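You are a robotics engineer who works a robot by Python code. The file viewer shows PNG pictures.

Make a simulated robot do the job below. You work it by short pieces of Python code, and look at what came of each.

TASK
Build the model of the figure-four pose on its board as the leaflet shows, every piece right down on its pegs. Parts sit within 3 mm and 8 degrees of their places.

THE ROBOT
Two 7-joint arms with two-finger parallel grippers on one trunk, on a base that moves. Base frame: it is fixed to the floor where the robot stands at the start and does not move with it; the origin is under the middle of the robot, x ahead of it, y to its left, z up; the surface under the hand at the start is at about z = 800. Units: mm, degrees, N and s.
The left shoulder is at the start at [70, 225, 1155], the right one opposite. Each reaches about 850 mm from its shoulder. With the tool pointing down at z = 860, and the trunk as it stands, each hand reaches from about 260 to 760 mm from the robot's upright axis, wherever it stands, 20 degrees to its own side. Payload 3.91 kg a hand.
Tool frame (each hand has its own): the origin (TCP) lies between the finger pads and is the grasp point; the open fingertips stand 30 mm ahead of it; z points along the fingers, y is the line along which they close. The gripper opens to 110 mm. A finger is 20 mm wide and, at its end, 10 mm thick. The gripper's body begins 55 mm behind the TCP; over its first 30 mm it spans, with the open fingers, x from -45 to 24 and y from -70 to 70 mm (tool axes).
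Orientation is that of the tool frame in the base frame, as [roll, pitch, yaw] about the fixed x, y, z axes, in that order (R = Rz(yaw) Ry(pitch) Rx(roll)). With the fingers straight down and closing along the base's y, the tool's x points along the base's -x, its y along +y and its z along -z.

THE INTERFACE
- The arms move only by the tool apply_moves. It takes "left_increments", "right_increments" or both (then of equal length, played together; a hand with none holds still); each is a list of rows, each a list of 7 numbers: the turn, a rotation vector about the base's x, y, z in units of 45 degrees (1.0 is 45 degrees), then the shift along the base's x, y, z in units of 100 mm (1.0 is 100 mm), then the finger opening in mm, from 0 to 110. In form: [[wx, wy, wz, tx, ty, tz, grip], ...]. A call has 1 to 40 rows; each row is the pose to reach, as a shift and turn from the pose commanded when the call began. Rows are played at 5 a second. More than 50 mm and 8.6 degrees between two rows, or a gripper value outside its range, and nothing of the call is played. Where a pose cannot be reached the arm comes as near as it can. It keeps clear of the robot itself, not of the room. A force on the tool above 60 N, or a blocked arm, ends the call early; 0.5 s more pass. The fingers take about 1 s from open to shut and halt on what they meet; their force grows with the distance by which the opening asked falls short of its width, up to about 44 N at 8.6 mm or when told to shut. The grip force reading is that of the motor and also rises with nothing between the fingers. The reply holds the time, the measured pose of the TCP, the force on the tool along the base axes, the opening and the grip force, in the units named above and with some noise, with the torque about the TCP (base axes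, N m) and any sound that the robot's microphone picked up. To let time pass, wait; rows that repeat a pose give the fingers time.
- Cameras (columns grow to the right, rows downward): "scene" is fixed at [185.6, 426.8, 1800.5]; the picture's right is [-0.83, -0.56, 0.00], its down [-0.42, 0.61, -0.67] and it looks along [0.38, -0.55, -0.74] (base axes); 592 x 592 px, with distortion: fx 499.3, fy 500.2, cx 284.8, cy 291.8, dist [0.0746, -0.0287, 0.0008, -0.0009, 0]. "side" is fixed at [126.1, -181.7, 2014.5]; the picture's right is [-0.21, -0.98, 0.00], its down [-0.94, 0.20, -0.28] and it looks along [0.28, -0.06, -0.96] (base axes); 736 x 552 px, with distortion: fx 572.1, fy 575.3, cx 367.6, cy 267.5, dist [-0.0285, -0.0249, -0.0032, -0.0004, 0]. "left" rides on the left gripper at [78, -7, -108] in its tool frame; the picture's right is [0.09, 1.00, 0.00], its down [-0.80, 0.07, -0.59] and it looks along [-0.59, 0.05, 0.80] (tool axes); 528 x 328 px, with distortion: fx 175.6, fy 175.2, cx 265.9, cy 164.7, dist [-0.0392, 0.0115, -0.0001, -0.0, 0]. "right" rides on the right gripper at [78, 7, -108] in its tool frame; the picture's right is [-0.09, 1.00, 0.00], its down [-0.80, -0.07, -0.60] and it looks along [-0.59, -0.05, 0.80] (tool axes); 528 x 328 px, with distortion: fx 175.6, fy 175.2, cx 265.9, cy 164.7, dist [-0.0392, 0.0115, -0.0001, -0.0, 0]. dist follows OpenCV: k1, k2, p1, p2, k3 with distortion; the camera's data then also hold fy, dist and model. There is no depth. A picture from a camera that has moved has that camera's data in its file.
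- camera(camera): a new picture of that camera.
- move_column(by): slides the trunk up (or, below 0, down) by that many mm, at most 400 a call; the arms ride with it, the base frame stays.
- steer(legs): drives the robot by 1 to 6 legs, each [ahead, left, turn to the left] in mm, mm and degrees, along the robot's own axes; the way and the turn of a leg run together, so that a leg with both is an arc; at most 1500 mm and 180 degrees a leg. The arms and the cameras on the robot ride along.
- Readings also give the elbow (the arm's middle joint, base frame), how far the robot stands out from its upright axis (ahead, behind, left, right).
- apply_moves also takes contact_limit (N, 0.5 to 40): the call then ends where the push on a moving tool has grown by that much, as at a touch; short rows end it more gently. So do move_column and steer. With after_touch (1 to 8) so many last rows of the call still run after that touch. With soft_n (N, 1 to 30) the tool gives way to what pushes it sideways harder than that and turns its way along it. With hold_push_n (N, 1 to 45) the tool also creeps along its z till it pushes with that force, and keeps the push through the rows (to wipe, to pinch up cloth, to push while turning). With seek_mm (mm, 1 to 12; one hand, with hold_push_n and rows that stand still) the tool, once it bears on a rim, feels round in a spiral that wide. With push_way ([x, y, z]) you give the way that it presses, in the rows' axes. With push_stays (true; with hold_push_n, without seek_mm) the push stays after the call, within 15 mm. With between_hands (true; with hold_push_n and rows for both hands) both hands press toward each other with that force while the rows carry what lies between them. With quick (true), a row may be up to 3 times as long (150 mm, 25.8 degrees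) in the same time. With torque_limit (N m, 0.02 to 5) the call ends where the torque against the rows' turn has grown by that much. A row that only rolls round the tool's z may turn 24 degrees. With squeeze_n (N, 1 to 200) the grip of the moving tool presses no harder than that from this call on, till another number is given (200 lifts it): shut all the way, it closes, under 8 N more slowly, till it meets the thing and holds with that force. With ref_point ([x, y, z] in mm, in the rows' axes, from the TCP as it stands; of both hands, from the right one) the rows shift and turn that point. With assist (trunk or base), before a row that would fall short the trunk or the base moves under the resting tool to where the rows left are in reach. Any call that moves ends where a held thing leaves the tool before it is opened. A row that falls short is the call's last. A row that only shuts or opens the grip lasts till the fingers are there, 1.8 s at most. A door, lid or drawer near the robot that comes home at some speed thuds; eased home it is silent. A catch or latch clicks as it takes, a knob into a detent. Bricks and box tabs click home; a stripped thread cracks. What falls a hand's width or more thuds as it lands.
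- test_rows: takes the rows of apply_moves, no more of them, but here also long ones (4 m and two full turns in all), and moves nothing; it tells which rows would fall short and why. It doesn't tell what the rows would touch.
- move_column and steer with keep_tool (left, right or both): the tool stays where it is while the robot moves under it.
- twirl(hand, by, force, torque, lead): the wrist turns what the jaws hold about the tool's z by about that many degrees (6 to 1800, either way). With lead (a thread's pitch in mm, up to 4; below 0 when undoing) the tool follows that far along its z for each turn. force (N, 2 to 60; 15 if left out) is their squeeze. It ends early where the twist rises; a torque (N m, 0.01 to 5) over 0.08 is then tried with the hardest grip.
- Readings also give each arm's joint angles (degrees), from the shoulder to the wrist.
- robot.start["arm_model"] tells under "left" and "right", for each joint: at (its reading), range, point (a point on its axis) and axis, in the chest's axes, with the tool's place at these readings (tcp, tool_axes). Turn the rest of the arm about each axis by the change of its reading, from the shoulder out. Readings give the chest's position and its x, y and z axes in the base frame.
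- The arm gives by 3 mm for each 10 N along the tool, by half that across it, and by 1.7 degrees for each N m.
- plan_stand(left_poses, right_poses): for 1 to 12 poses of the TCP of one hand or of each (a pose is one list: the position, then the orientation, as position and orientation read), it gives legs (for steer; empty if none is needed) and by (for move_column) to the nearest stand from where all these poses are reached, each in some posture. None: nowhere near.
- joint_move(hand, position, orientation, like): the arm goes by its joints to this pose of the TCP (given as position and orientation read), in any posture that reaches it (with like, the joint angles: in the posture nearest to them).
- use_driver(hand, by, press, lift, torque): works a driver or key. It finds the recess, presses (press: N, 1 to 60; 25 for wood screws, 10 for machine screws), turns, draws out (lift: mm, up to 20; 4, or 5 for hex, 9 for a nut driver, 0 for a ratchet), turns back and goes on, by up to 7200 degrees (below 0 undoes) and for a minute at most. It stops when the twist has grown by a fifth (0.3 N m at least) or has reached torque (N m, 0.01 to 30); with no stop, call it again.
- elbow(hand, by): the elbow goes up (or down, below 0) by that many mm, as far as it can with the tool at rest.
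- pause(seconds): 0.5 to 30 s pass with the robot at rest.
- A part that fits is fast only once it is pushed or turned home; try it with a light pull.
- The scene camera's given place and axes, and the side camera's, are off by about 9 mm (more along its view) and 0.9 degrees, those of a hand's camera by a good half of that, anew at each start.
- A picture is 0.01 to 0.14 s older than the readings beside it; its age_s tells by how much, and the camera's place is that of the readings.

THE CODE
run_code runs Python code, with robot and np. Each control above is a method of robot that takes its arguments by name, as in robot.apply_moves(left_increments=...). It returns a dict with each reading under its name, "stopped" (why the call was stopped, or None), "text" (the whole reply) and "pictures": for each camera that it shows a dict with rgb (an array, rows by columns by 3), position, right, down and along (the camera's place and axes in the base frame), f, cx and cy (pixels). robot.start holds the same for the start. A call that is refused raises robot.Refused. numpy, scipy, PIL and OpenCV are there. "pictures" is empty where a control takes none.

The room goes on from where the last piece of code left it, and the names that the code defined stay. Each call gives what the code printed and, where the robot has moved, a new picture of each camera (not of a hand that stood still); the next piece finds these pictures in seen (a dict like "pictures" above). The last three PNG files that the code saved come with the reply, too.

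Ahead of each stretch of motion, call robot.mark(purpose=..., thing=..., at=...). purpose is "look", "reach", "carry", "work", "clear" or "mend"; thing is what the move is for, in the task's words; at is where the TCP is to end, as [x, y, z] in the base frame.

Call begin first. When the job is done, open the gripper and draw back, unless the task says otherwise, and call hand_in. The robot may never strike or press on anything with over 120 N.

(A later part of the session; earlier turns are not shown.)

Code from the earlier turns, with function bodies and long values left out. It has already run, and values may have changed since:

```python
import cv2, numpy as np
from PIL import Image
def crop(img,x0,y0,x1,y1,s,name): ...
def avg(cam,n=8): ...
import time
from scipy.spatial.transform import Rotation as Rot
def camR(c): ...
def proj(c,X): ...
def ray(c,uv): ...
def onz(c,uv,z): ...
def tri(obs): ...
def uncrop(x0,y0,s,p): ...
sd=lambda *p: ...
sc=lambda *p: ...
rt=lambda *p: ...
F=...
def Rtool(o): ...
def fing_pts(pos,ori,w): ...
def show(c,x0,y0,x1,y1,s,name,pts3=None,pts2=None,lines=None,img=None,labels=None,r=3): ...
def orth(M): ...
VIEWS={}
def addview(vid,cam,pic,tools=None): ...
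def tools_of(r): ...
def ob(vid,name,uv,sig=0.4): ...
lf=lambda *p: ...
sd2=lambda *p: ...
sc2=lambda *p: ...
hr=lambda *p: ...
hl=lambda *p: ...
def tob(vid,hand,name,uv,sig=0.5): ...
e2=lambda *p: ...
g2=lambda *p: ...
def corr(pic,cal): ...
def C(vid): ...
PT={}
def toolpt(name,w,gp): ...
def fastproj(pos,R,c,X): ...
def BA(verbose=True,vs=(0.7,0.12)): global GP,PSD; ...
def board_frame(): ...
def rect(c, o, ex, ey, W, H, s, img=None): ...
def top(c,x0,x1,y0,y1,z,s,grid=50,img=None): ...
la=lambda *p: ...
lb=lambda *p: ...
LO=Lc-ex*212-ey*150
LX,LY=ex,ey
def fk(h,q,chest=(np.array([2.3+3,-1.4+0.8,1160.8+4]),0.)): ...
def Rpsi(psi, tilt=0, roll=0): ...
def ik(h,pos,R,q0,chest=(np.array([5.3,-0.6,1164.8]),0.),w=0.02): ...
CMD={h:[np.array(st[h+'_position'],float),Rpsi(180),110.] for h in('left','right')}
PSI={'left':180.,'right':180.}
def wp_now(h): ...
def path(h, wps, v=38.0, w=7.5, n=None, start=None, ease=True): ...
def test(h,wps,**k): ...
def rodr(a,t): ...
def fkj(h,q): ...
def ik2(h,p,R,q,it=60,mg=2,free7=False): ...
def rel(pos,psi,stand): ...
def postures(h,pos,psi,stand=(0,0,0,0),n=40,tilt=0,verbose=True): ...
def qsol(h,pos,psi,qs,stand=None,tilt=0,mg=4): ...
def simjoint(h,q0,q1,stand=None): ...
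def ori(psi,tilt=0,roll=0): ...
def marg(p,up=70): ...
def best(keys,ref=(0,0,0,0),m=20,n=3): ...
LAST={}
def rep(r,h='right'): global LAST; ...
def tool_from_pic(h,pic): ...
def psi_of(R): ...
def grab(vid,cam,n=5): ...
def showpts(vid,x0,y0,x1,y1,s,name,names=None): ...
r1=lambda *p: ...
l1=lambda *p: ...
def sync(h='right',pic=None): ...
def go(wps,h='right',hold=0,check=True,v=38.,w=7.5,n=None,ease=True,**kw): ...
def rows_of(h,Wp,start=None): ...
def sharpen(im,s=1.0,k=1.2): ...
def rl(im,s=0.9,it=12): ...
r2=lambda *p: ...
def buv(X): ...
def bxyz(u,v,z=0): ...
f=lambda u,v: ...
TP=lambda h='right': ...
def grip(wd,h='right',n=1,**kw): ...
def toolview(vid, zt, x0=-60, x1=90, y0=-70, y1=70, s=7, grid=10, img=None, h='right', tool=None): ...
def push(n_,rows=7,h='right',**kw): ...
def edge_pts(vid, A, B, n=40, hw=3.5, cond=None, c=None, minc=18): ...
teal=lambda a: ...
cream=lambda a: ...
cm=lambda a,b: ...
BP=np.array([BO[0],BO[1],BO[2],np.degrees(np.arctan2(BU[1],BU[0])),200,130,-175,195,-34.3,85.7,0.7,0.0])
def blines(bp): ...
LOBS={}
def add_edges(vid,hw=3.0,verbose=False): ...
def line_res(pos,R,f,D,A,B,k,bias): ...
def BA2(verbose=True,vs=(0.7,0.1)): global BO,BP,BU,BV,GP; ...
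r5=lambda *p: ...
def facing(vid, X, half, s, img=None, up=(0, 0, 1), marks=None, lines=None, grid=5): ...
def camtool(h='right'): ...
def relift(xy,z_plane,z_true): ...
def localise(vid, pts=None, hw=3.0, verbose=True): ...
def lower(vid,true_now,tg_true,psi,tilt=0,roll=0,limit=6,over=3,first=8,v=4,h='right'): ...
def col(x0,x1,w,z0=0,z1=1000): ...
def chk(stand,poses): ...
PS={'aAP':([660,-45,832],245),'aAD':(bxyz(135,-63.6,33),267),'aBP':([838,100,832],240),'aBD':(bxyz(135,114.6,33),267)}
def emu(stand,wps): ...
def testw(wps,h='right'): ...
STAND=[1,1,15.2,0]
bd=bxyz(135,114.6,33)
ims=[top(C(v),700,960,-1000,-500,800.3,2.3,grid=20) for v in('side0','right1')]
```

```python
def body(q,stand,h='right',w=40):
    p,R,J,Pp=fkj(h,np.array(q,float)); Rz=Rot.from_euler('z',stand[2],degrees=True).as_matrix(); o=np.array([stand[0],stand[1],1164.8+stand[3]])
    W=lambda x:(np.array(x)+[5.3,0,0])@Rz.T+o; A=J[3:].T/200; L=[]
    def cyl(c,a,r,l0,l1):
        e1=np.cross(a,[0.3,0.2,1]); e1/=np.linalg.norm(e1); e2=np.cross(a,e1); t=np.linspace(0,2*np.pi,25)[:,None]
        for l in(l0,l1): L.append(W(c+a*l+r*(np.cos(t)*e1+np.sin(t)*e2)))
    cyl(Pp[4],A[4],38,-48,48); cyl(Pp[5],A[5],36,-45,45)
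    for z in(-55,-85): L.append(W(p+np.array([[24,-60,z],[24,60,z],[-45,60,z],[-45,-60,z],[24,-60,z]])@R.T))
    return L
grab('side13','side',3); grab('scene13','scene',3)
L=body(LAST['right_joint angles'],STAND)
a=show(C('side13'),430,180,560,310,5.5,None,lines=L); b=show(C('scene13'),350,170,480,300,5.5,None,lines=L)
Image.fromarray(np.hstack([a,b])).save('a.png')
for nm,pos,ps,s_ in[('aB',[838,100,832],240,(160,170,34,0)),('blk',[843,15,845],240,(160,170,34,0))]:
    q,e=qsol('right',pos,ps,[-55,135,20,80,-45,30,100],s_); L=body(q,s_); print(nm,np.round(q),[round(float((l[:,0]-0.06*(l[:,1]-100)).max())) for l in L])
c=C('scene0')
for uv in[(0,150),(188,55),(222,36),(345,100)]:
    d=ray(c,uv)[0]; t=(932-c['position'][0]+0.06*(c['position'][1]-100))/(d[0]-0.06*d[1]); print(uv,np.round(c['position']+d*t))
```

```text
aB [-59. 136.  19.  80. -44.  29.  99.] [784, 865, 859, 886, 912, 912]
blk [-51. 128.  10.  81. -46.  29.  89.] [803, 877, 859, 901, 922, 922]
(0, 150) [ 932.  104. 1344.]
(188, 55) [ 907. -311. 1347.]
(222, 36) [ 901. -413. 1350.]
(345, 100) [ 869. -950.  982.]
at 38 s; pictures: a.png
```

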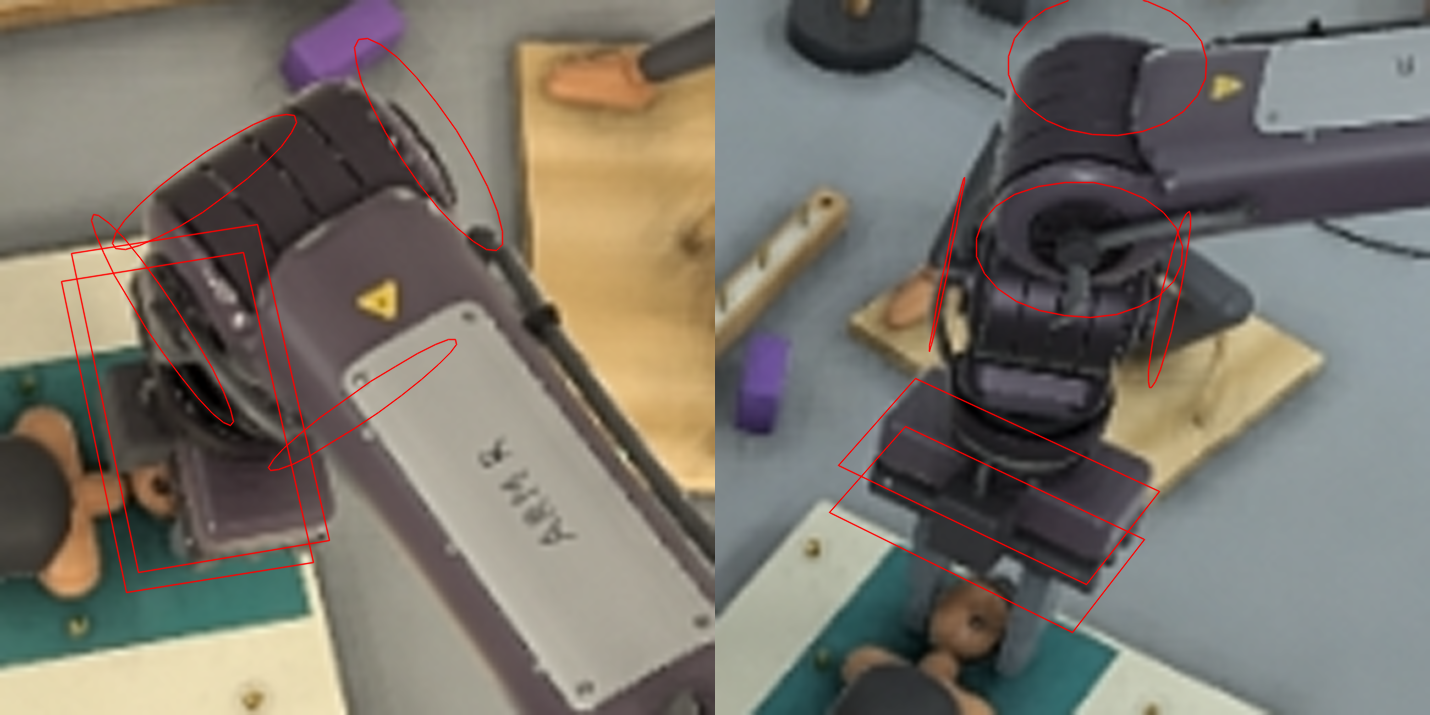

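```python
def release(wd,wps,h='right',hold=3,up=0.5,**k):
    # open in place, then draw back along wps in the same call
    sync(h); s=wp_now(h); s1=list(s); s1[2]+=up; s1[6]=wd
    Wp=np.vstack([[s1]]*hold+[path(h,wps,start=s1,**k)]); rows=rows_of(h,Wp); assert len(rows)<=40
    t=robot.test_rows(**{h+'_increments':rows})['text']
    if 'would fall short' in t: print('NOT RUN:',t); return None
    r=robot.apply_moves(**{h+'_increments':rows}); CMD[h][2]=float(Wp[-1][6]); PSI[h]=Wp[-1][3]; rep(r,h); print(len(rows),'rows now',sync(h,r['pictures'].get(h))); return r
def drive(x,y,hd,**kw):
    global STAND
    cp=np.array(LAST['chest position']); ca=np.array(LAST['chest axes']); h0=np.degrees(np.arctan2(ca[0][1],ca[0][0]))
    x0,y0,_=LAST['robot x, y, heading']; dth=hd-h0; m=np.radians(h0+dth/2); k=np.sinc(np.radians(dth/2)/np.pi); dx,dy=x-x0,y-y0
    leg=[float((dx*np.cos(m)+dy*np.sin(m))/k),float((-dx*np.sin(m)+dy*np.cos(m))/k),float(dth)]; print('leg',np.round(leg,1))
    r=robot.steer(legs=[leg],**kw); rep(r); ca=np.array(r['chest axes']); hn=np.degrees(np.arctan2(ca[0][1],ca[0][0]))
    STAND=[*r['robot x, y, heading'][:2],hn,STAND[3]]; PSI['right']+=hn-h0; print('stand',STAND,r['chest position'],'now',sync('right',r['pictures'].get('right'))); return r
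robot.mark(purpose='clear',thing='head',at=[405,-400,930])
p=CMD['right'][0]
r=release(54,[[p[0],p[1],897,267,0,0,54],[405,-400,930,235,0,0,44]])
grab('right14','right',4); localise('right14')
showpts('right14',80,0,480,230,3.6,'a.png',list(F))
```

```text
stopped: None | t 40.7
right [405.7, -400.4, 929.9] [-179.6, -0.5, -125.3] F [-0.3, 0.1, -0.1] T [0.0, 0.01, 0.04] w 44.6 0.1 q [32.3, 119.6, -44.9, 121.0, -69.8, 16.1, 65.5]
11 rows now [ 406.89 -400.21  930.4   234.82    0.39    0.29]
right14 tool from pic [ 406.9 -400.2  930.4] [234.82   0.39   0.29]
right14 {'bF': 22, 'bR': 19, 'bN': 37, 'mF': 30, 'mN': 48} true tool [ 406.46 -400.74  930.11] [234.78   0.43   0.24] uvz [106.52   7.   107.86] true-pic [-0.43 -0.53 -0.29]
at 41 s; pictures: scene, right, side, a.png
```

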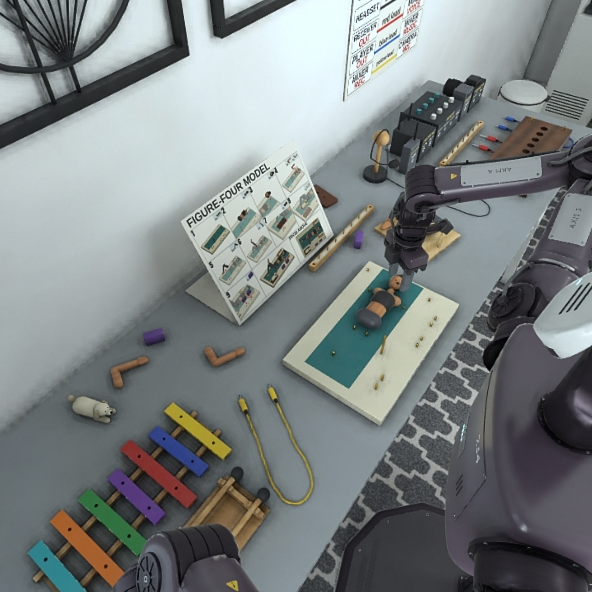

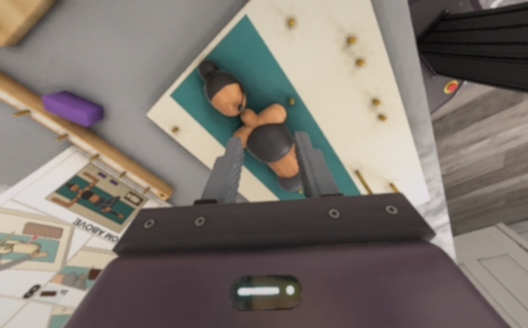

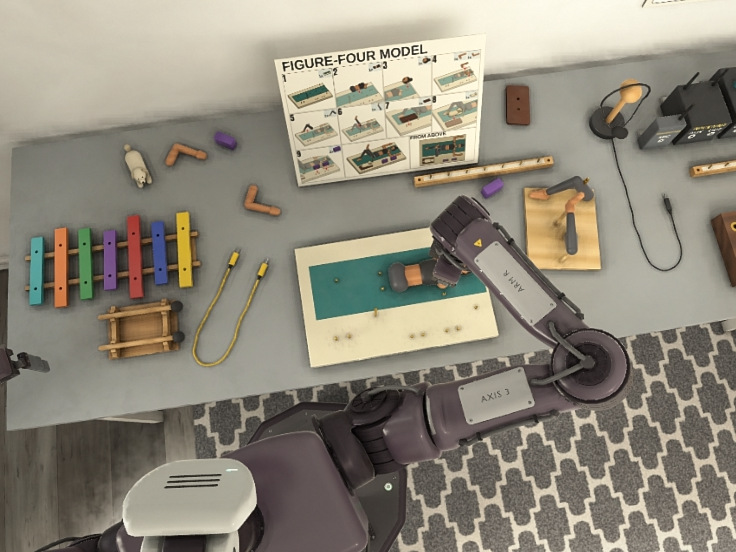

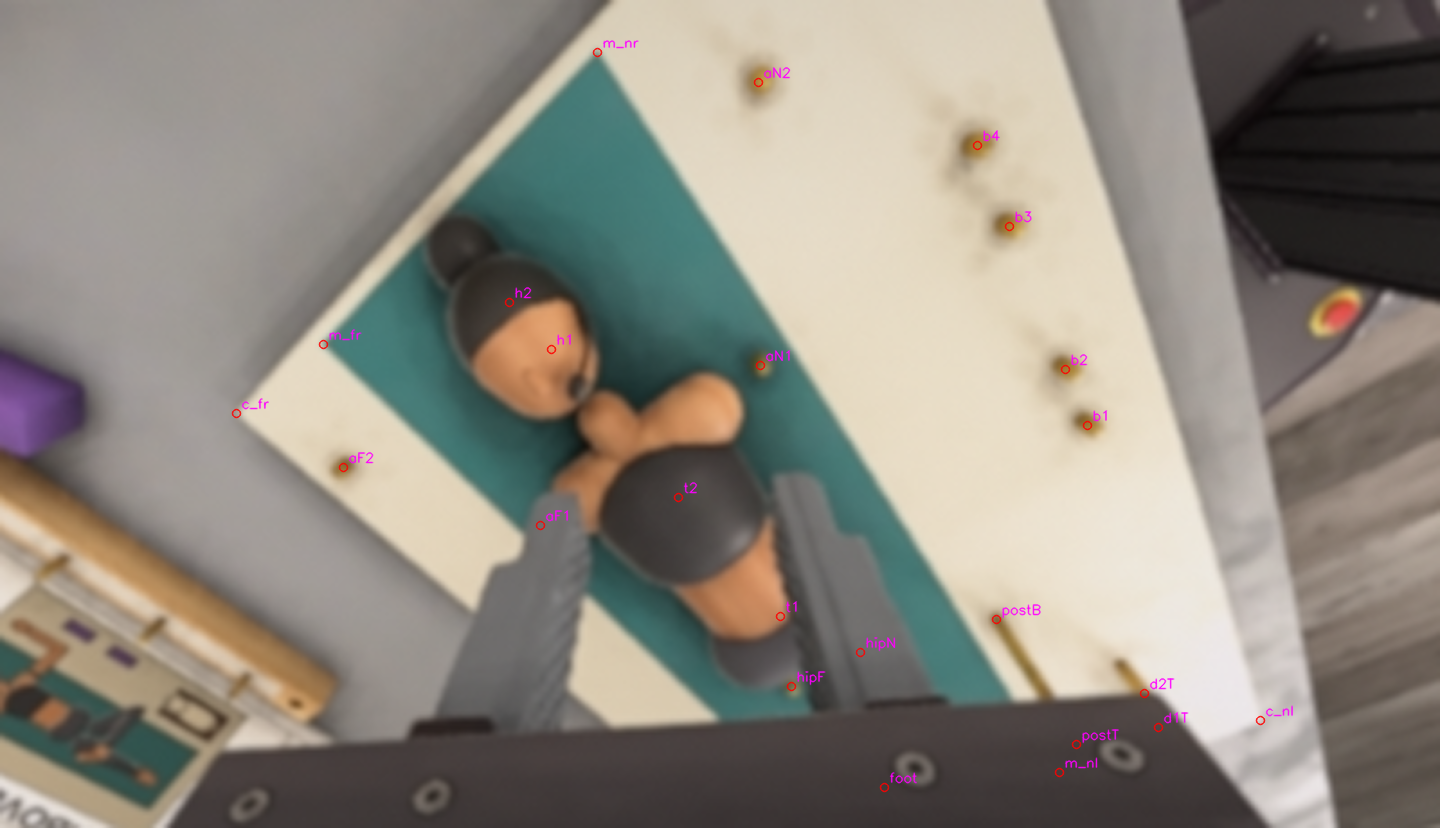

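```python
robot.mark(purpose='reach',thing='arm (far one)',at=[838,100,832])
r=drive(160,170,34)
grab('right15','right',6); grab('side15','side',4); grab('scene15','scene',4)
```

```text
leg [215.2  87.2  18.8]
stopped: None | t 43.2
right [673.5, -80.4, 930.0] [-179.8, -0.5, -106.3] F [-0.5, -0.7, 0.5] T [-0.03, 0.0, -0.01] w 44.6 0.1 q [32.4, 119.7, -45.0, 121.0, -69.7, 16.1, 65.3]
stand [157.1, 167.6, 34.014244874362774, 0] [164.0, 169.0, 1159.1] now [672.63 -79.61 929.54 253.82   0.43   0.16]
right15 tool from pic [672.6 -79.6 929.5] [253.82   0.43   0.16]
at 43 s; pictures: scene, right, left, side
```

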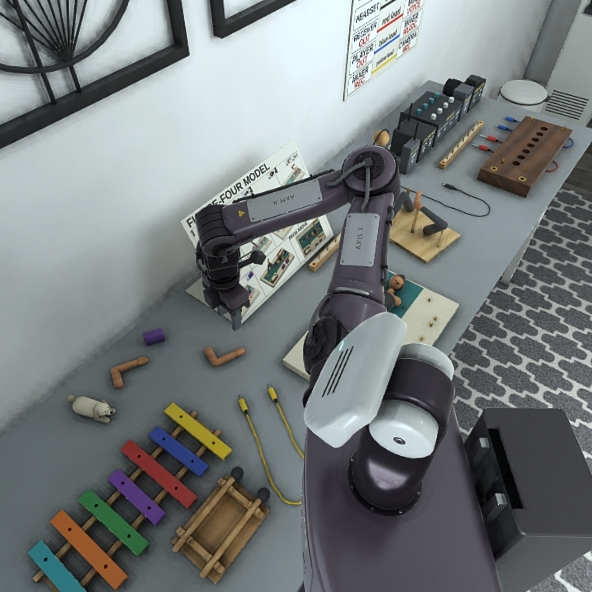

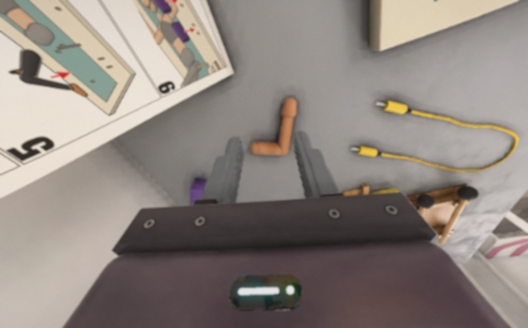

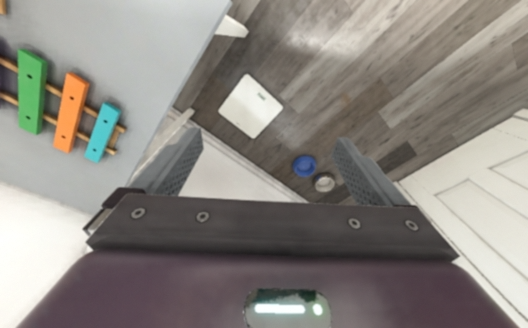

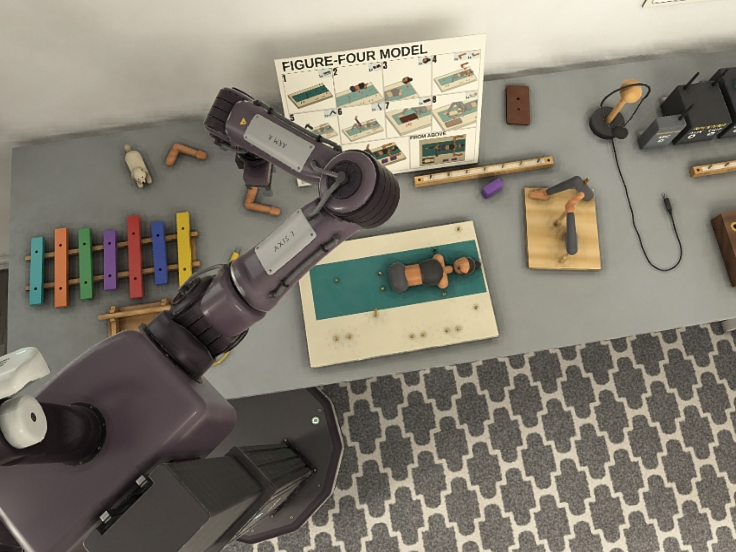

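```python
sh15=rl(VIEWS['right15']['pic']['f32'])
Image.fromarray(rect(C('right15'),LO+LX*0+LY*115,LX,LY,110,90,11,sh15)).save('b.png')
r=go([[790,45,915,244,0,0,42],[838,100,878,240,0,0,40]])
grab('right16','right',6)
sh16=rl(VIEWS['right16']['pic']['f32'])
Image.fromarray(np.hstack([top(C('right15'),620,740,-100,20,809,6,grid=10,img=sh15),top(C('right16'),775,895,45,165,809,6,grid=10,img=sh16)])).save('a.png')
```

```text
stopped: None | t 46.1
right [838.2, 98.9, 876.5] [-179.9, -0.1, -120.1] F [-0.7, 0.7, -0.4] T [-0.01, 0.01, 0.0] w 40.5 0.1 q [-53.4, 133.8, 22.4, 82.4, -53.4, 28.8, 95.1]
9 rows ["right joints allow a turn about the tool's z of: [80.0, -280.0]"] now [838.66  99.4  877.59 240.    -0.05   0.15]
right16 tool from pic [838.7  99.4 877.6] [240.    -0.05   0.15]
at 46 s; pictures: scene, right, side, b.png, a.png
```

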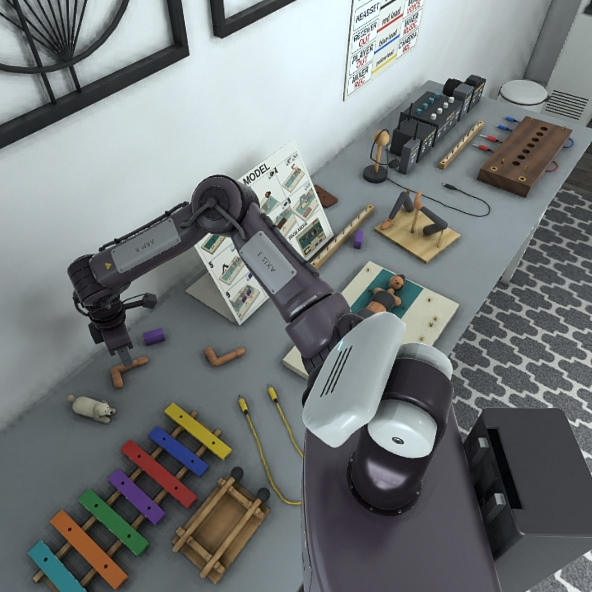

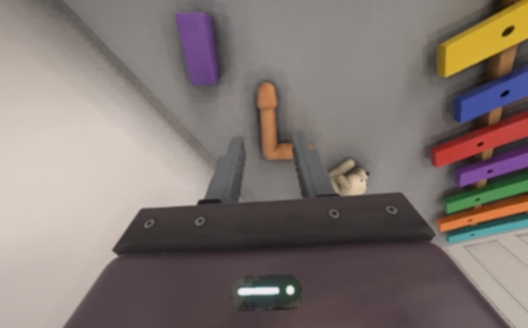

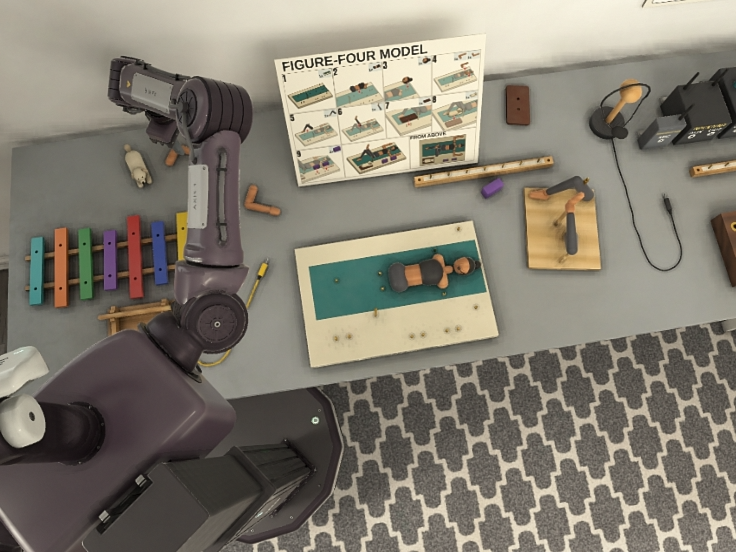

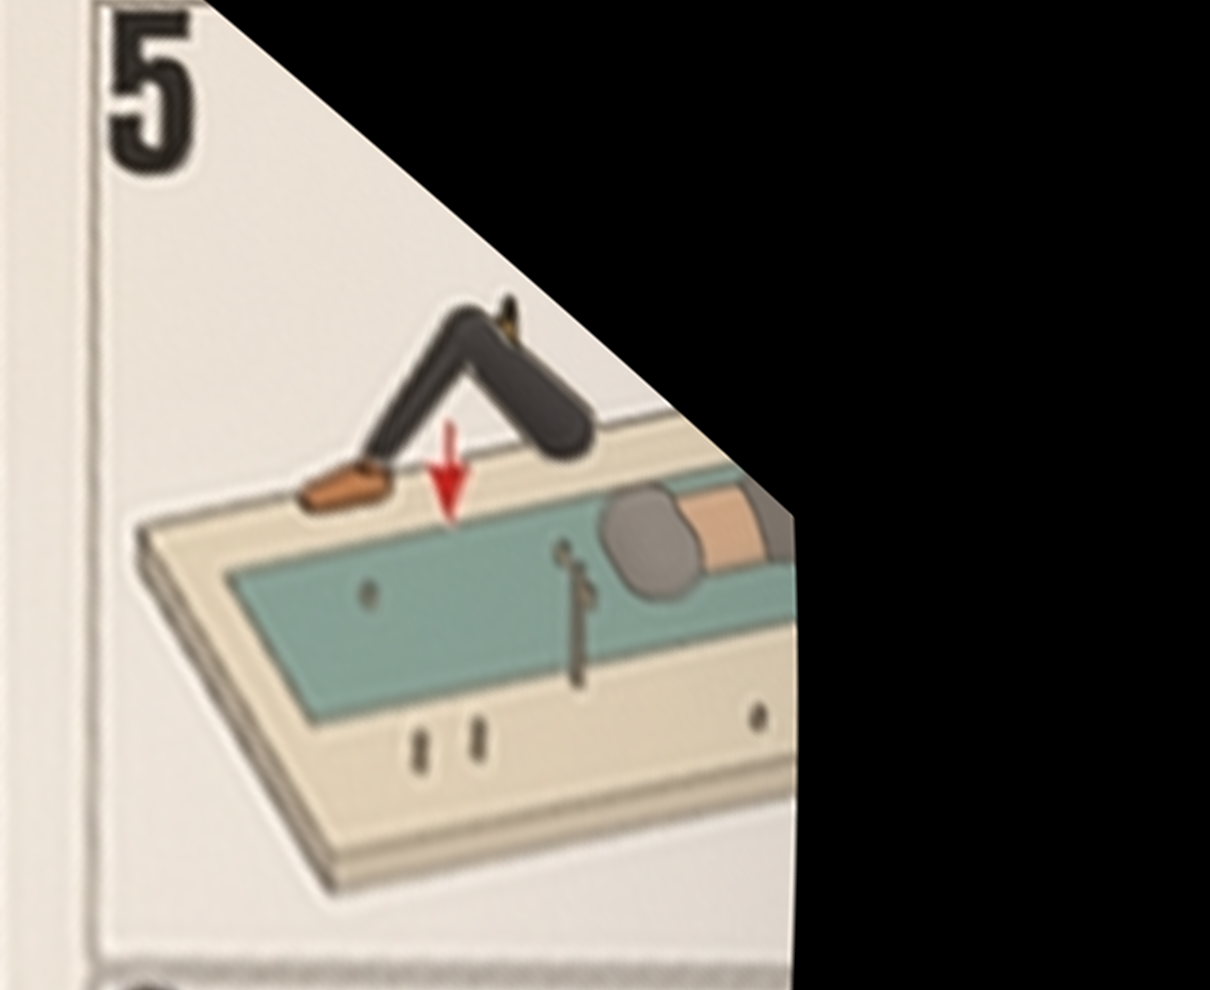

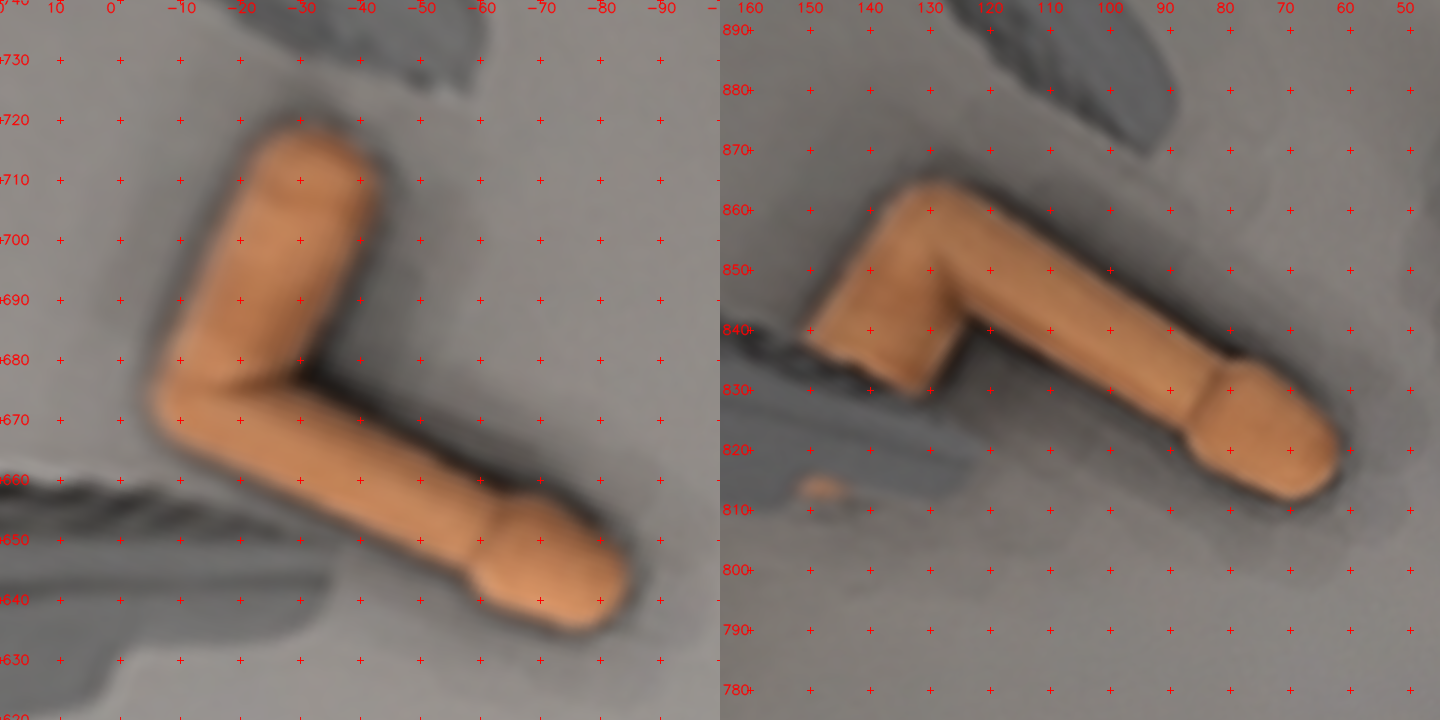

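```python
r=go([[839.4,101.0,858,240.2,0,0,37],[839.4,101.0,833,240.2,0,0,36]],v=18)
grab('right17','right',4)
a=toolview('right17',24,-55,55,-45,60,s=6.5)
r=grip(0,squeeze_n=40)
grab('right18','right',4)
Image.fromarray(np.hstack([a,toolview('right18',24,-55,55,-45,60,s=6.5)])).save('a.png')
```

```text
stopped: None | t 47.5
right [839.1, 100.3, 832.2] [-180.0, -0.3, -120.1] F [-0.1, 0.6, -0.1] T [0.02, -0.01, 0.02] w 36.5 0.1 q [-60.7, 134.5, 23.7, 79.9, -48.7, 26.8, 96.6]
5 rows ["right joints allow a turn about the tool's z of: [80.0, -280.0]"] now [838.87 100.23 833.15 240.     0.1   -0.06]
right17 tool from pic [838.9 100.2 833.2] [240.     0.1   -0.06]
stopped: None | t 48.4
right [838.3, 100.4, 830.8] [179.9, -0.3, -120.1] F [-0.4, -0.7, 0.3] T [-0.03, 0.0, 0.0] w 13.3 44.4 q [-60.9, 134.5, 23.7, 79.8, -48.7, 26.9, 96.6]
now [839.93 102.16 832.15 239.92   0.17  -0.16]
right18 tool from pic [839.9 102.2 832.1] [239.92   0.17  -0.16]
at 48 s; pictures: scene, right, side, a.png
```

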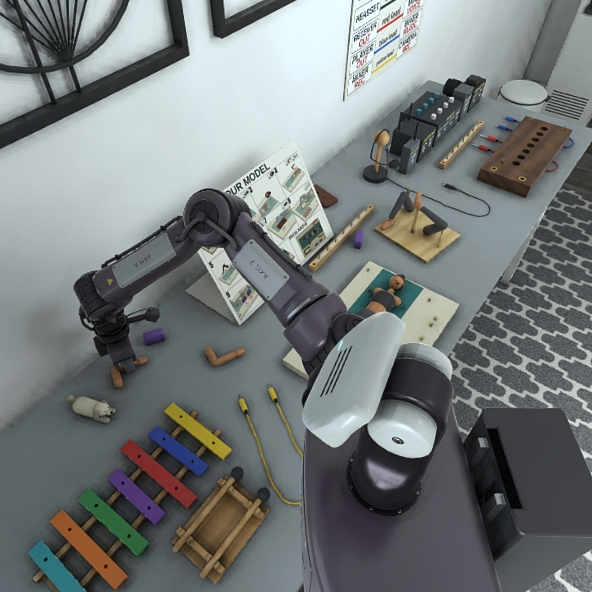

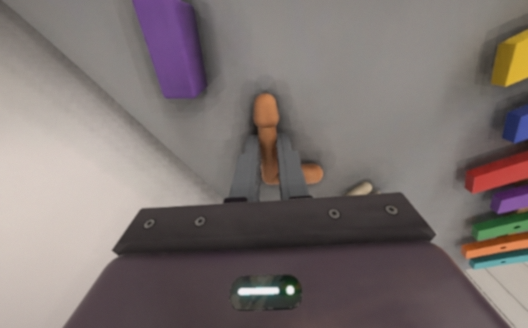

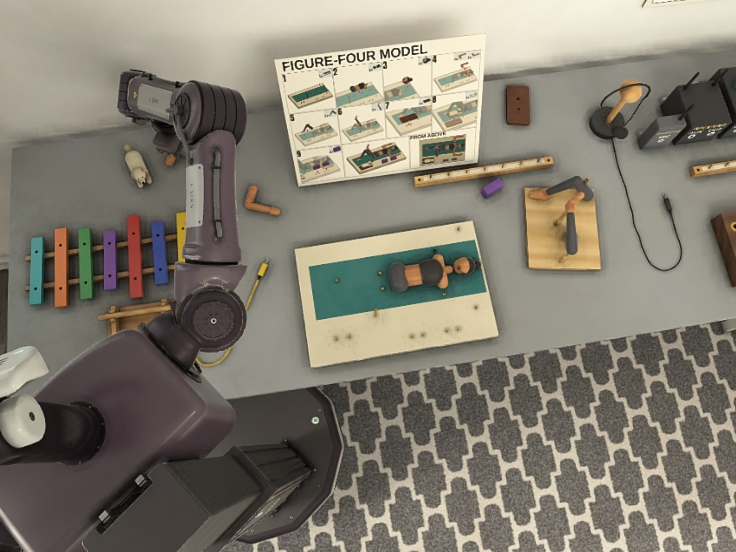

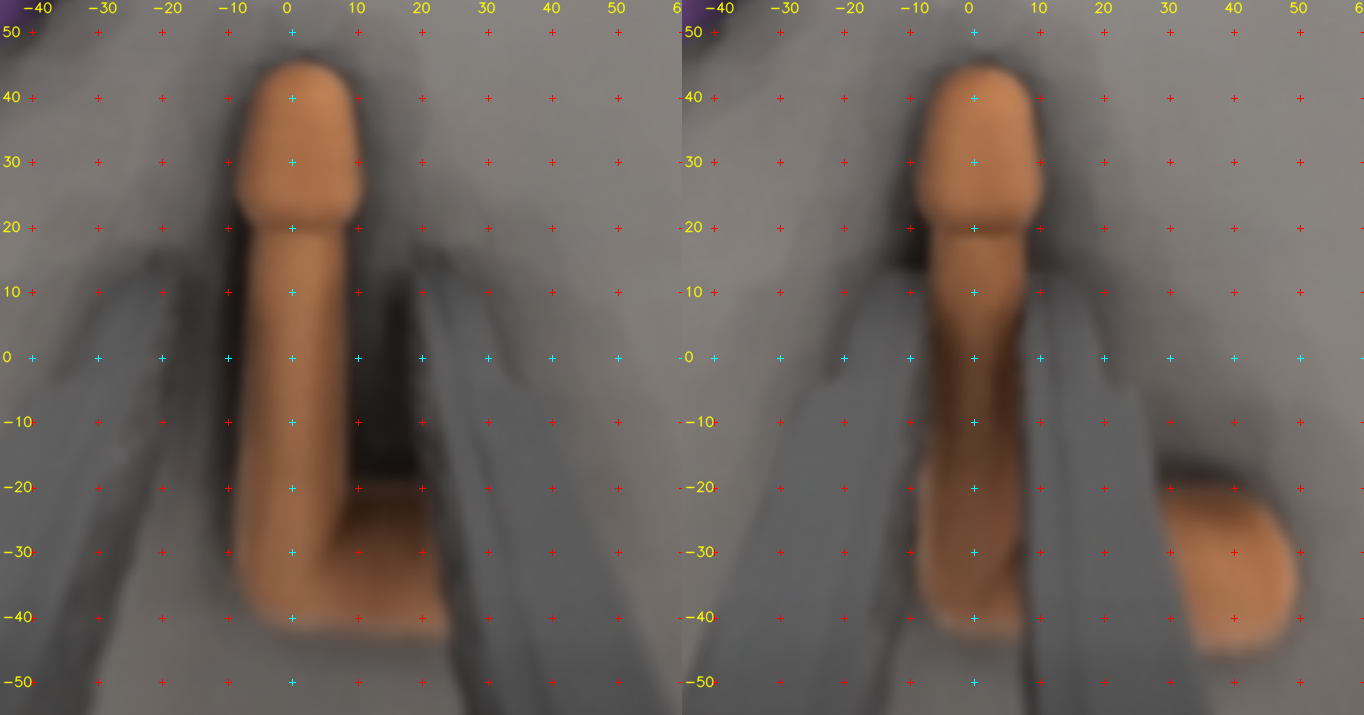

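```python
def fit_place(holes,pegs):
    Hh=np.array(holes,float)*[1,-1]; Pg=np.array([np.array(p)[:2] for p in pegs],float)
    a=Hh-Hh.mean(0); b=Pg-Pg.mean(0); th=np.arctan2((a[:,0]*b[:,1]-a[:,1]*b[:,0]).sum(),(a*b).sum())
    R=np.array([[np.cos(th),-np.sin(th)],[np.sin(th),np.cos(th)]]); t=Pg.mean(0)-R@Hh.mean(0)
    return t,np.degrees(th)%360,np.round(Hh@R.T+t-Pg,2)
t2,ps,e=fit_place([(29.8,1.0),(-31.9,39.5)],[PT['aF2'],PT['aF1']]); tg=np.r_[t2,855.0]; print(tg,ps,e,buv(tg))
robot.mark(purpose='carry',thing='arm (far one)',at=[float(a) for a in tg])
r=go([[838,100,868,240,0,0,0],[770,35,905,243,0,0,0],[635,-110,912,251,0,0,0],[530,-390,900,265,0,0,0],[tg[0],tg[1],tg[2]+19,ps,0,0,0]])
grab('right19','right',5); tn=localise('right19')
showpts('right19',80,0,480,230,3.6,'a.png',list(F))
Image.fromarray(toolview('right19',24,-55,55,-45,60,s=6.5)).save('b.png')
```

```text
[ 512.8974355  -433.71823024  855.        ] 268.357494087105 [[-0.06  0.11]
 [ 0.06 -0.11]] [134.40947232 114.88317192  32.74895601]
stopped: None | t 53.0
right [512.8, -436.0, 874.5] [-180.0, 0.0, -91.6] F [0.3, -0.6, -0.9] T [-0.02, 0.01, -0.02] w 13.3 44.2 q [34.2, 135.2, -108.7, 89.6, -25.0, 36.3, 6.1]
21 rows ["right joints allow a turn about the tool's z of: [200.0, -230.0]"] now [ 513.19 -435.53  873.84  268.32   -0.01    0.17]
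right19 tool from pic [ 513.2 -435.5  873.8] [268.32  -0.01   0.17]
right19 {'bF': 13, 'bN': 10, 'mF': 13, 'mN': 22} true tool [ 513.51 -435.48  874.5 ] [268.42  -0.05   0.13] uvz [136.14 115.58  52.25] true-pic [0.32 0.05 0.67]
at 53 s; pictures: scene, right, side, a.png, b.png
```

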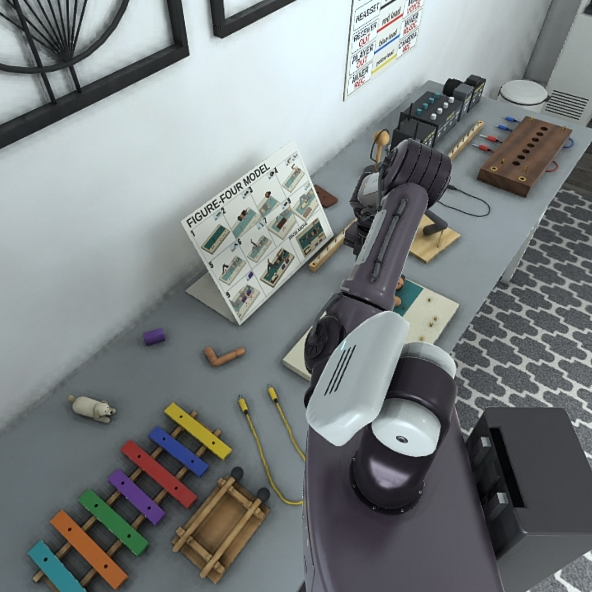

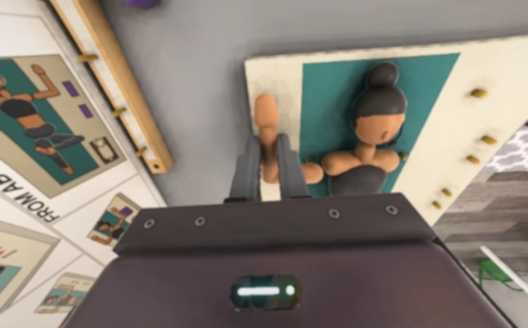

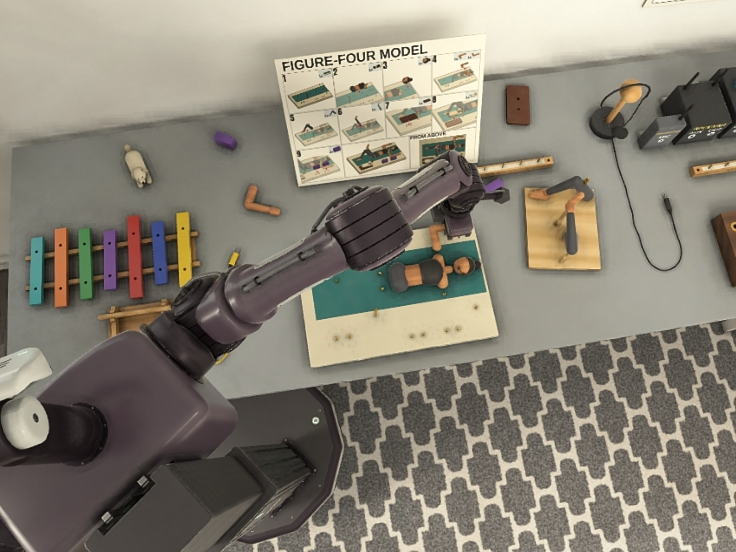

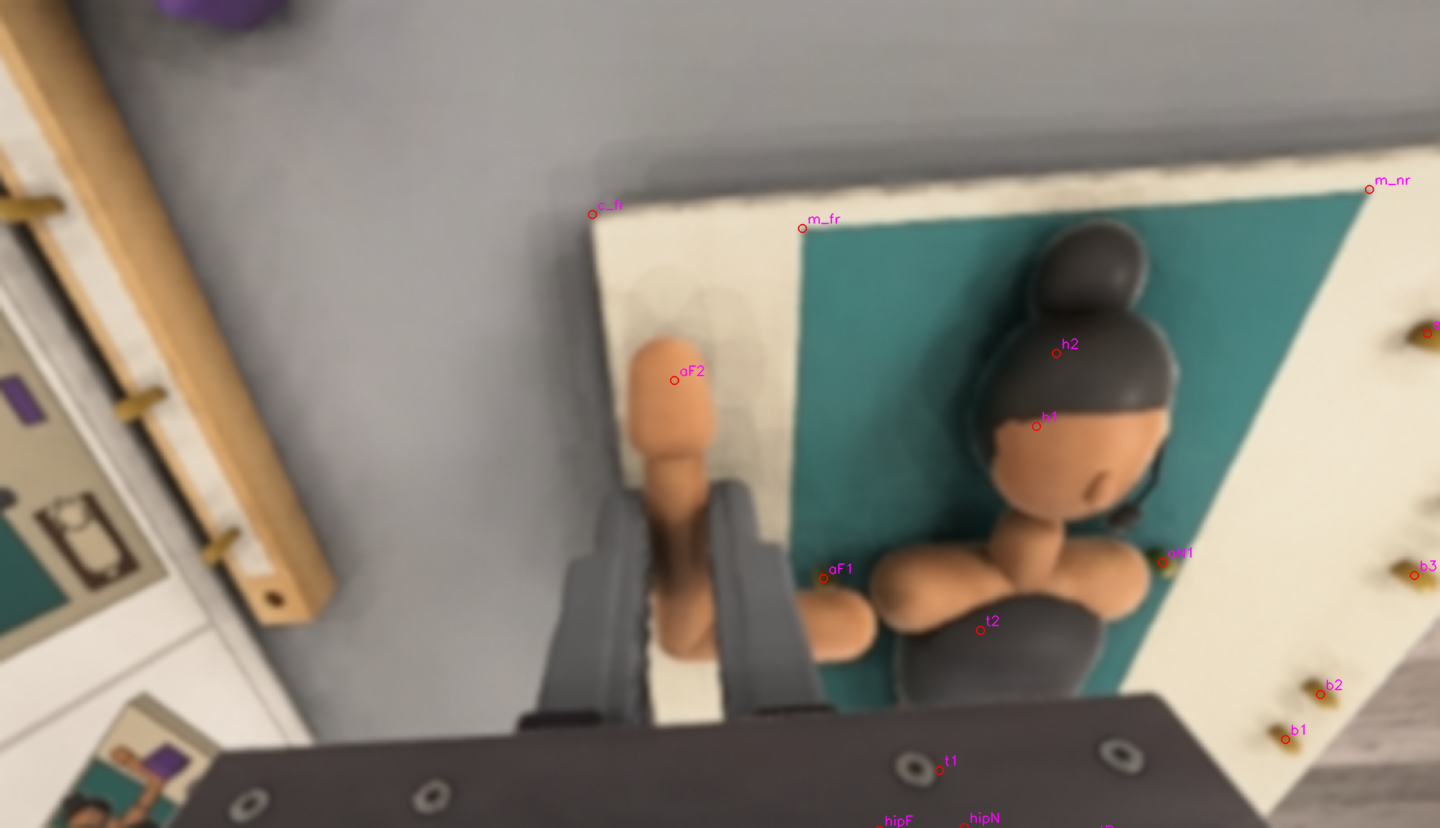

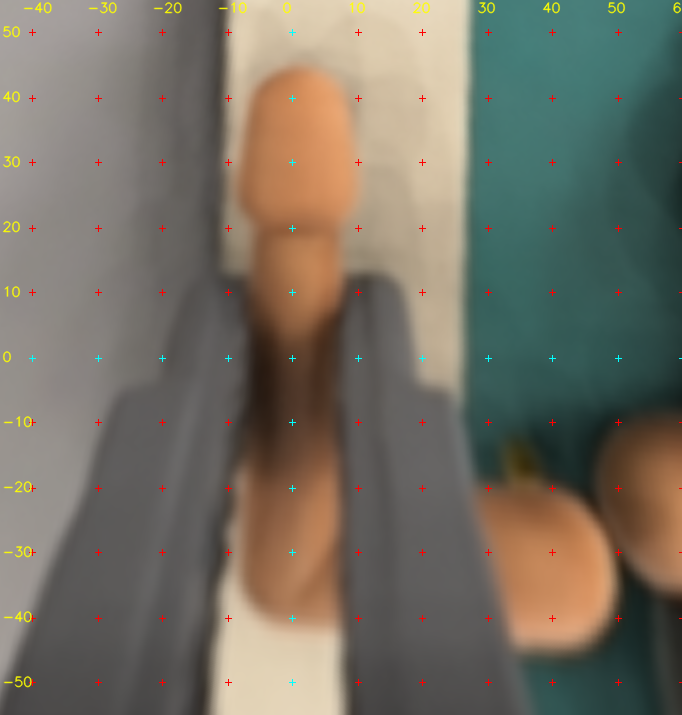

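```python
def add_edges(vid,hw=3.0,verbose=False):
    c=C(vid); L=blines(BP); out={}; cb=buv(c['position'])
    for k,(A,B) in L.items():
        if k=='mR' and np.linalg.norm(cb-[195,25,0])>215: continue
        if k=='bF' and cb[1]>125 or k=='bN' and cb[1]<-125 or k=='bL' and cb[0]<-195 or k=='bR' and cb[0]>195: continue
        cond=cm if k[0]=='m' else (lambda a,b:cream(a) and not teal(b) and b.mean()<a.mean()-15 and b.max()-b.min()<25)
        E=edge_pts(vid,A,B,90 if k[1] in'FN' else 40,hw=hw,cond=cond,minc=15)
        if len(E)<5: continue
        t=np.array([e[0] for e in E]); s=np.array([e[2] for e in E]); m=np.abs(s-np.median(s))<1.2
        if m.sum()<5: continue
        for it in range(3):
            pf=np.polyfit(t[m],s[m],1); m=np.abs(s-np.polyval(pf,t))<0.3
            if m.sum()<5: break
        if m.sum()<5: continue
        uv=np.array([e[1] for e in E])[m]; p=VIEWS[vid]['pic']; out[k]=ray(p,uv)@camR(p).T
    LOBS[vid]=out
for v,d in{'right12':{'aF2':(350,481),'aN2':(1014,435),'b4':(1106,576),'b3':(1082,635)},'right14':{'aN2':(759,82),'b4':(977,145),'b3':(1009,225),'b2':(1065,368),'b1':(1088,424),'aN1':(761,365),'aF2':(343,467)},'right19':{'b3':(1413,574),'b2':(1320,693),'b1':(1285,739),'aN1':(1164,562),'aF1':(824,580)}}.items():
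    for n,p in d.items(): ob(v,n,r5(*p),0.4)
for v in['right12','right13','right14','right19']: add_edges(v)
t=time.time(); BA2(); print(time.time()-t)
for n in list(F)[8:]: print(n,np.round(buv(PT[n]),1),end='; ')
tn=localise('right19')
t2,ps,e=fit_place([(29.8,1.0),(-31.9,39.5)],[PT['aF2'],PT['aF1']]); tg=np.r_[t2,855.0]; print(tg,ps,e,buv(tg))
```

```text
scene [ 4.19  7.96 -5.76  0.87 -0.13 -0.39] [1.93 2.35 1.15 0.11 0.09 0.07]
side [-1.17  2.32 -1.59  0.01  0.2  -0.15] [2.39 3.07 1.14 0.14 0.11 0.05]
left [-2.46 -0.2  11.34 -0.11  0.26 -0.64] [0.29 0.47 0.61 0.14 0.09 0.06]
right [-1.71 -2.37  3.52  0.53  0.   -0.12] [0.16 0.4  0.6  0.04 0.04 0.05]
GP [ 21.4 -62.1  26.2  47.6   9.5   9.1  29.9]
BP [ 404.49 -293.84  822.39  -92.75  199.92  129.81 -174.63  194.71  -34.87   84.97    1.25   -0.2 ] [0.24 0.26 0.73 0.05 0.18 0.13 0.18 0.24 0.07 0.09 0.11 0.03]
side0 0 rms 0.17 [('bF', 0.01), ('bR', 0.01), ('bL', -0.02), ('mF', 0.03), ('mN', 0.02), ('mL', -0.04)] []
scene0 0 rms 0.17 [('bF', 0.02), ('bR', 0.0), ('mF', 0.02), ('mN', 0.05), ('mL', 0.03)] []
right0 [ 0.65  0.63 -0.58  0.08 -0.06 -0.07] rms 0.23 [('bF', 0.02), ('bR', -0.03), ('bL', 0.05), ('mF', 0.05), ('mN', 0.1), ('mL', -0.05)] []
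left0 [ 0.13  0.27 -0.39 -0.01 -0.   -0.01] rms 0.15  []
right1 [-0.31  0.18 -0.5   0.08 -0.    0.01] rms 0.20 [('bF', 0.05), ('bR', -0.03), ('bN', -0.04), ('bL', 0.07), ('mF', 0.0), ('mN', 0.01), ('mL', -0.06)] []
left1 [ 0.13  0.03 -0.1  -0.    0.01  0.  ] rms 0.13  []
right2 [ 0.15 -0.26 -0.02  0.03  0.04 -0.05] rms 0.12 [('bF', -0.01), ('bL', 0.07), ('mF', -0.02), ('mN', -0.02), ('mL', -0.04)] []
right3 [ 0.77 -0.54 -0.06 -0.1   0.01  0.08]  [('bL', -0.07), ('mF', -0.01), ('mL', 0.06)] 
right4 [ 0.58  0.45 -0.15 -0.05 -0.01 -0.05]  [('bL', -0.09), ('mF', -0.0), ('mL', 0.08)] 
right5 [ 0.18 -0.2   0.34 -0.01  0.05 -0.01] rms 0.11 [('bF', -0.0), ('bN', 0.0), ('mF', -0.02), ('mN', -0.03)] []
right6 [-0.15 -0.25  0.64 -0.01  0.02  0.05] rms 0.20 [('bF', 0.01), ('bN', 0.01), ('mF', -0.03), ('mN', 0.01)] []
right8 [ 0.94 -0.55  0.35  0.01 -0.03  0.02] rms 0.14 [('bF', -0.03), ('bN', 0.02), ('mF', 0.04), ('mN', -0.02)] []
right9 [ 0.32 -0.05  0.02 -0.05 -0.04  0.01]  [('mF', 0.02), ('mN', 0.03), ('mL', -0.02)] 
right10 [-0.45 -0.47 -0.09 -0.07 -0.01 -0.02]  [('mN', -0.0), ('mL', -0.01)] 
right11 [-0.37 -0.02 -0.36  0.02  0.01  0.03]  [('mN', -0.0), ('mL', 0.01)] 
right12 [ 0.03 -0.22  0.57  0.   -0.08 -0.13] rms 0.18 [('bF', -0.01), ('bN', 0.04), ('mF', -0.01), ('mR', -0.01), ('mN', -0.04)] []
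right13 [ 0.17 -0.33 -0.    0.02 -0.04 -0.06]  [('bF', 0.01), ('bN', 0.02), ('mF', -0.02), ('mR', 0.0), ('mN', -0.02)] 
right14 [ 0.2  -0.48 -0.04 -0.03  0.01 -0.04] rms 0.10 [('bF', 0.0), ('bR', 0.01), ('bN', 0.0), ('mF', -0.02), ('mN', 0.01)] []
right19 [-0.23  0.47 -0.46  0.03 -0.03  0.06] rms 0.13 [('bF', -0.03), ('bN', -0.04), ('mF', 0.03), ('mR', 0.01), ('mN', 0.06)] []
17.74970769882202
foot [-119.    42.2    7.5]; hipF [-24.8  42.2   7.9]; hipN [-24.7   7.9   8.5]; t1 [13.2 24.9  7.9]; t2 [82.  25.2  7.6]; h1 [148.   25.4   6.9]; h2 [166.   25.6   7.1]; aF1 [103.   74.4   5. ]; aF2 [164.1 114.2   4.7]; aN1 [103.1 -24.3   5.9]; aN2 [164.  -63.7   4.3]; b1 [  18.5 -102.7    6. ]; b2 [  42.3 -102.7    5.9]; b3 [  93.2 -102.7    5.7]; b4 [ 117.2 -102.7    6.2]; postT [-49.5 -46.   70.7]; postB [-49.7 -46.1   2.3]; d1T [-138.6  -82.1   20.5]; d2T [-110.4  -82.1   20.8]; right19 {'bF': 18, 'bN': 13, 'mF': 19, 'mR': 39, 'mN': 34} true tool [ 513.38 -435.37  874.5 ] [268.4   -0.03   0.16] uvz [136.14 115.56  52.12] true-pic [0.19 0.16 0.67]
[ 512.49468876 -433.38220432  855.        ] 268.400809856592 [[-0.03  0.06]
 [ 0.03 -0.06]] [134.19241405 114.58010396  32.61255786]
at 53 s; pictures: none, as the robot has not moved
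```

```python
r=lower('right19',tn,tg,ps,0.15,-0.15,first=5,limit=5)
grab('right20','right',4); tn=localise('right20')
Image.fromarray(toolview('right20',24,-55,55,-45,60,s=6.5)).save('b.png')
```

```text
stopped: stopped in row 8 (right hand): the force on the tool changed by as much as was asked; the commanded pose now lies on the row's line, as far along as the tool got | t 55.3
right [512.0, -434.2, 855.5] [179.7, -0.4, -91.6] F [-0.7, 0.0, 2.5] T [-0.01, -0.01, -0.02] w 13.3 44.1 q [35.4, 133.1, -110.4, 89.1, -24.3, 34.3, 6.6]
8 rows ["right joints allow a turn about the tool's z of: [200.0, -230.0]", "stopped in row 8 (right hand): the force on the tool changed by as much as was asked; the commanded pose now lies on the row's line, as far along as the tool got"] now [ 512.6  -433.78  855.74  268.47    0.31   -0.35]
right20 tool from pic [ 512.6 -433.8  855.7] [268.47   0.31  -0.35]
right20 {'bF': 8, 'bN': 6, 'mF': 19, 'mR': 40, 'mN': 28} true tool [ 512.38 -433.84  856.2 ] [268.27   0.33  -0.27] uvz [134.66 114.49  33.81] true-pic [-0.22 -0.06  0.46]
at 55 s; pictures: scene, right, side, b.png
```

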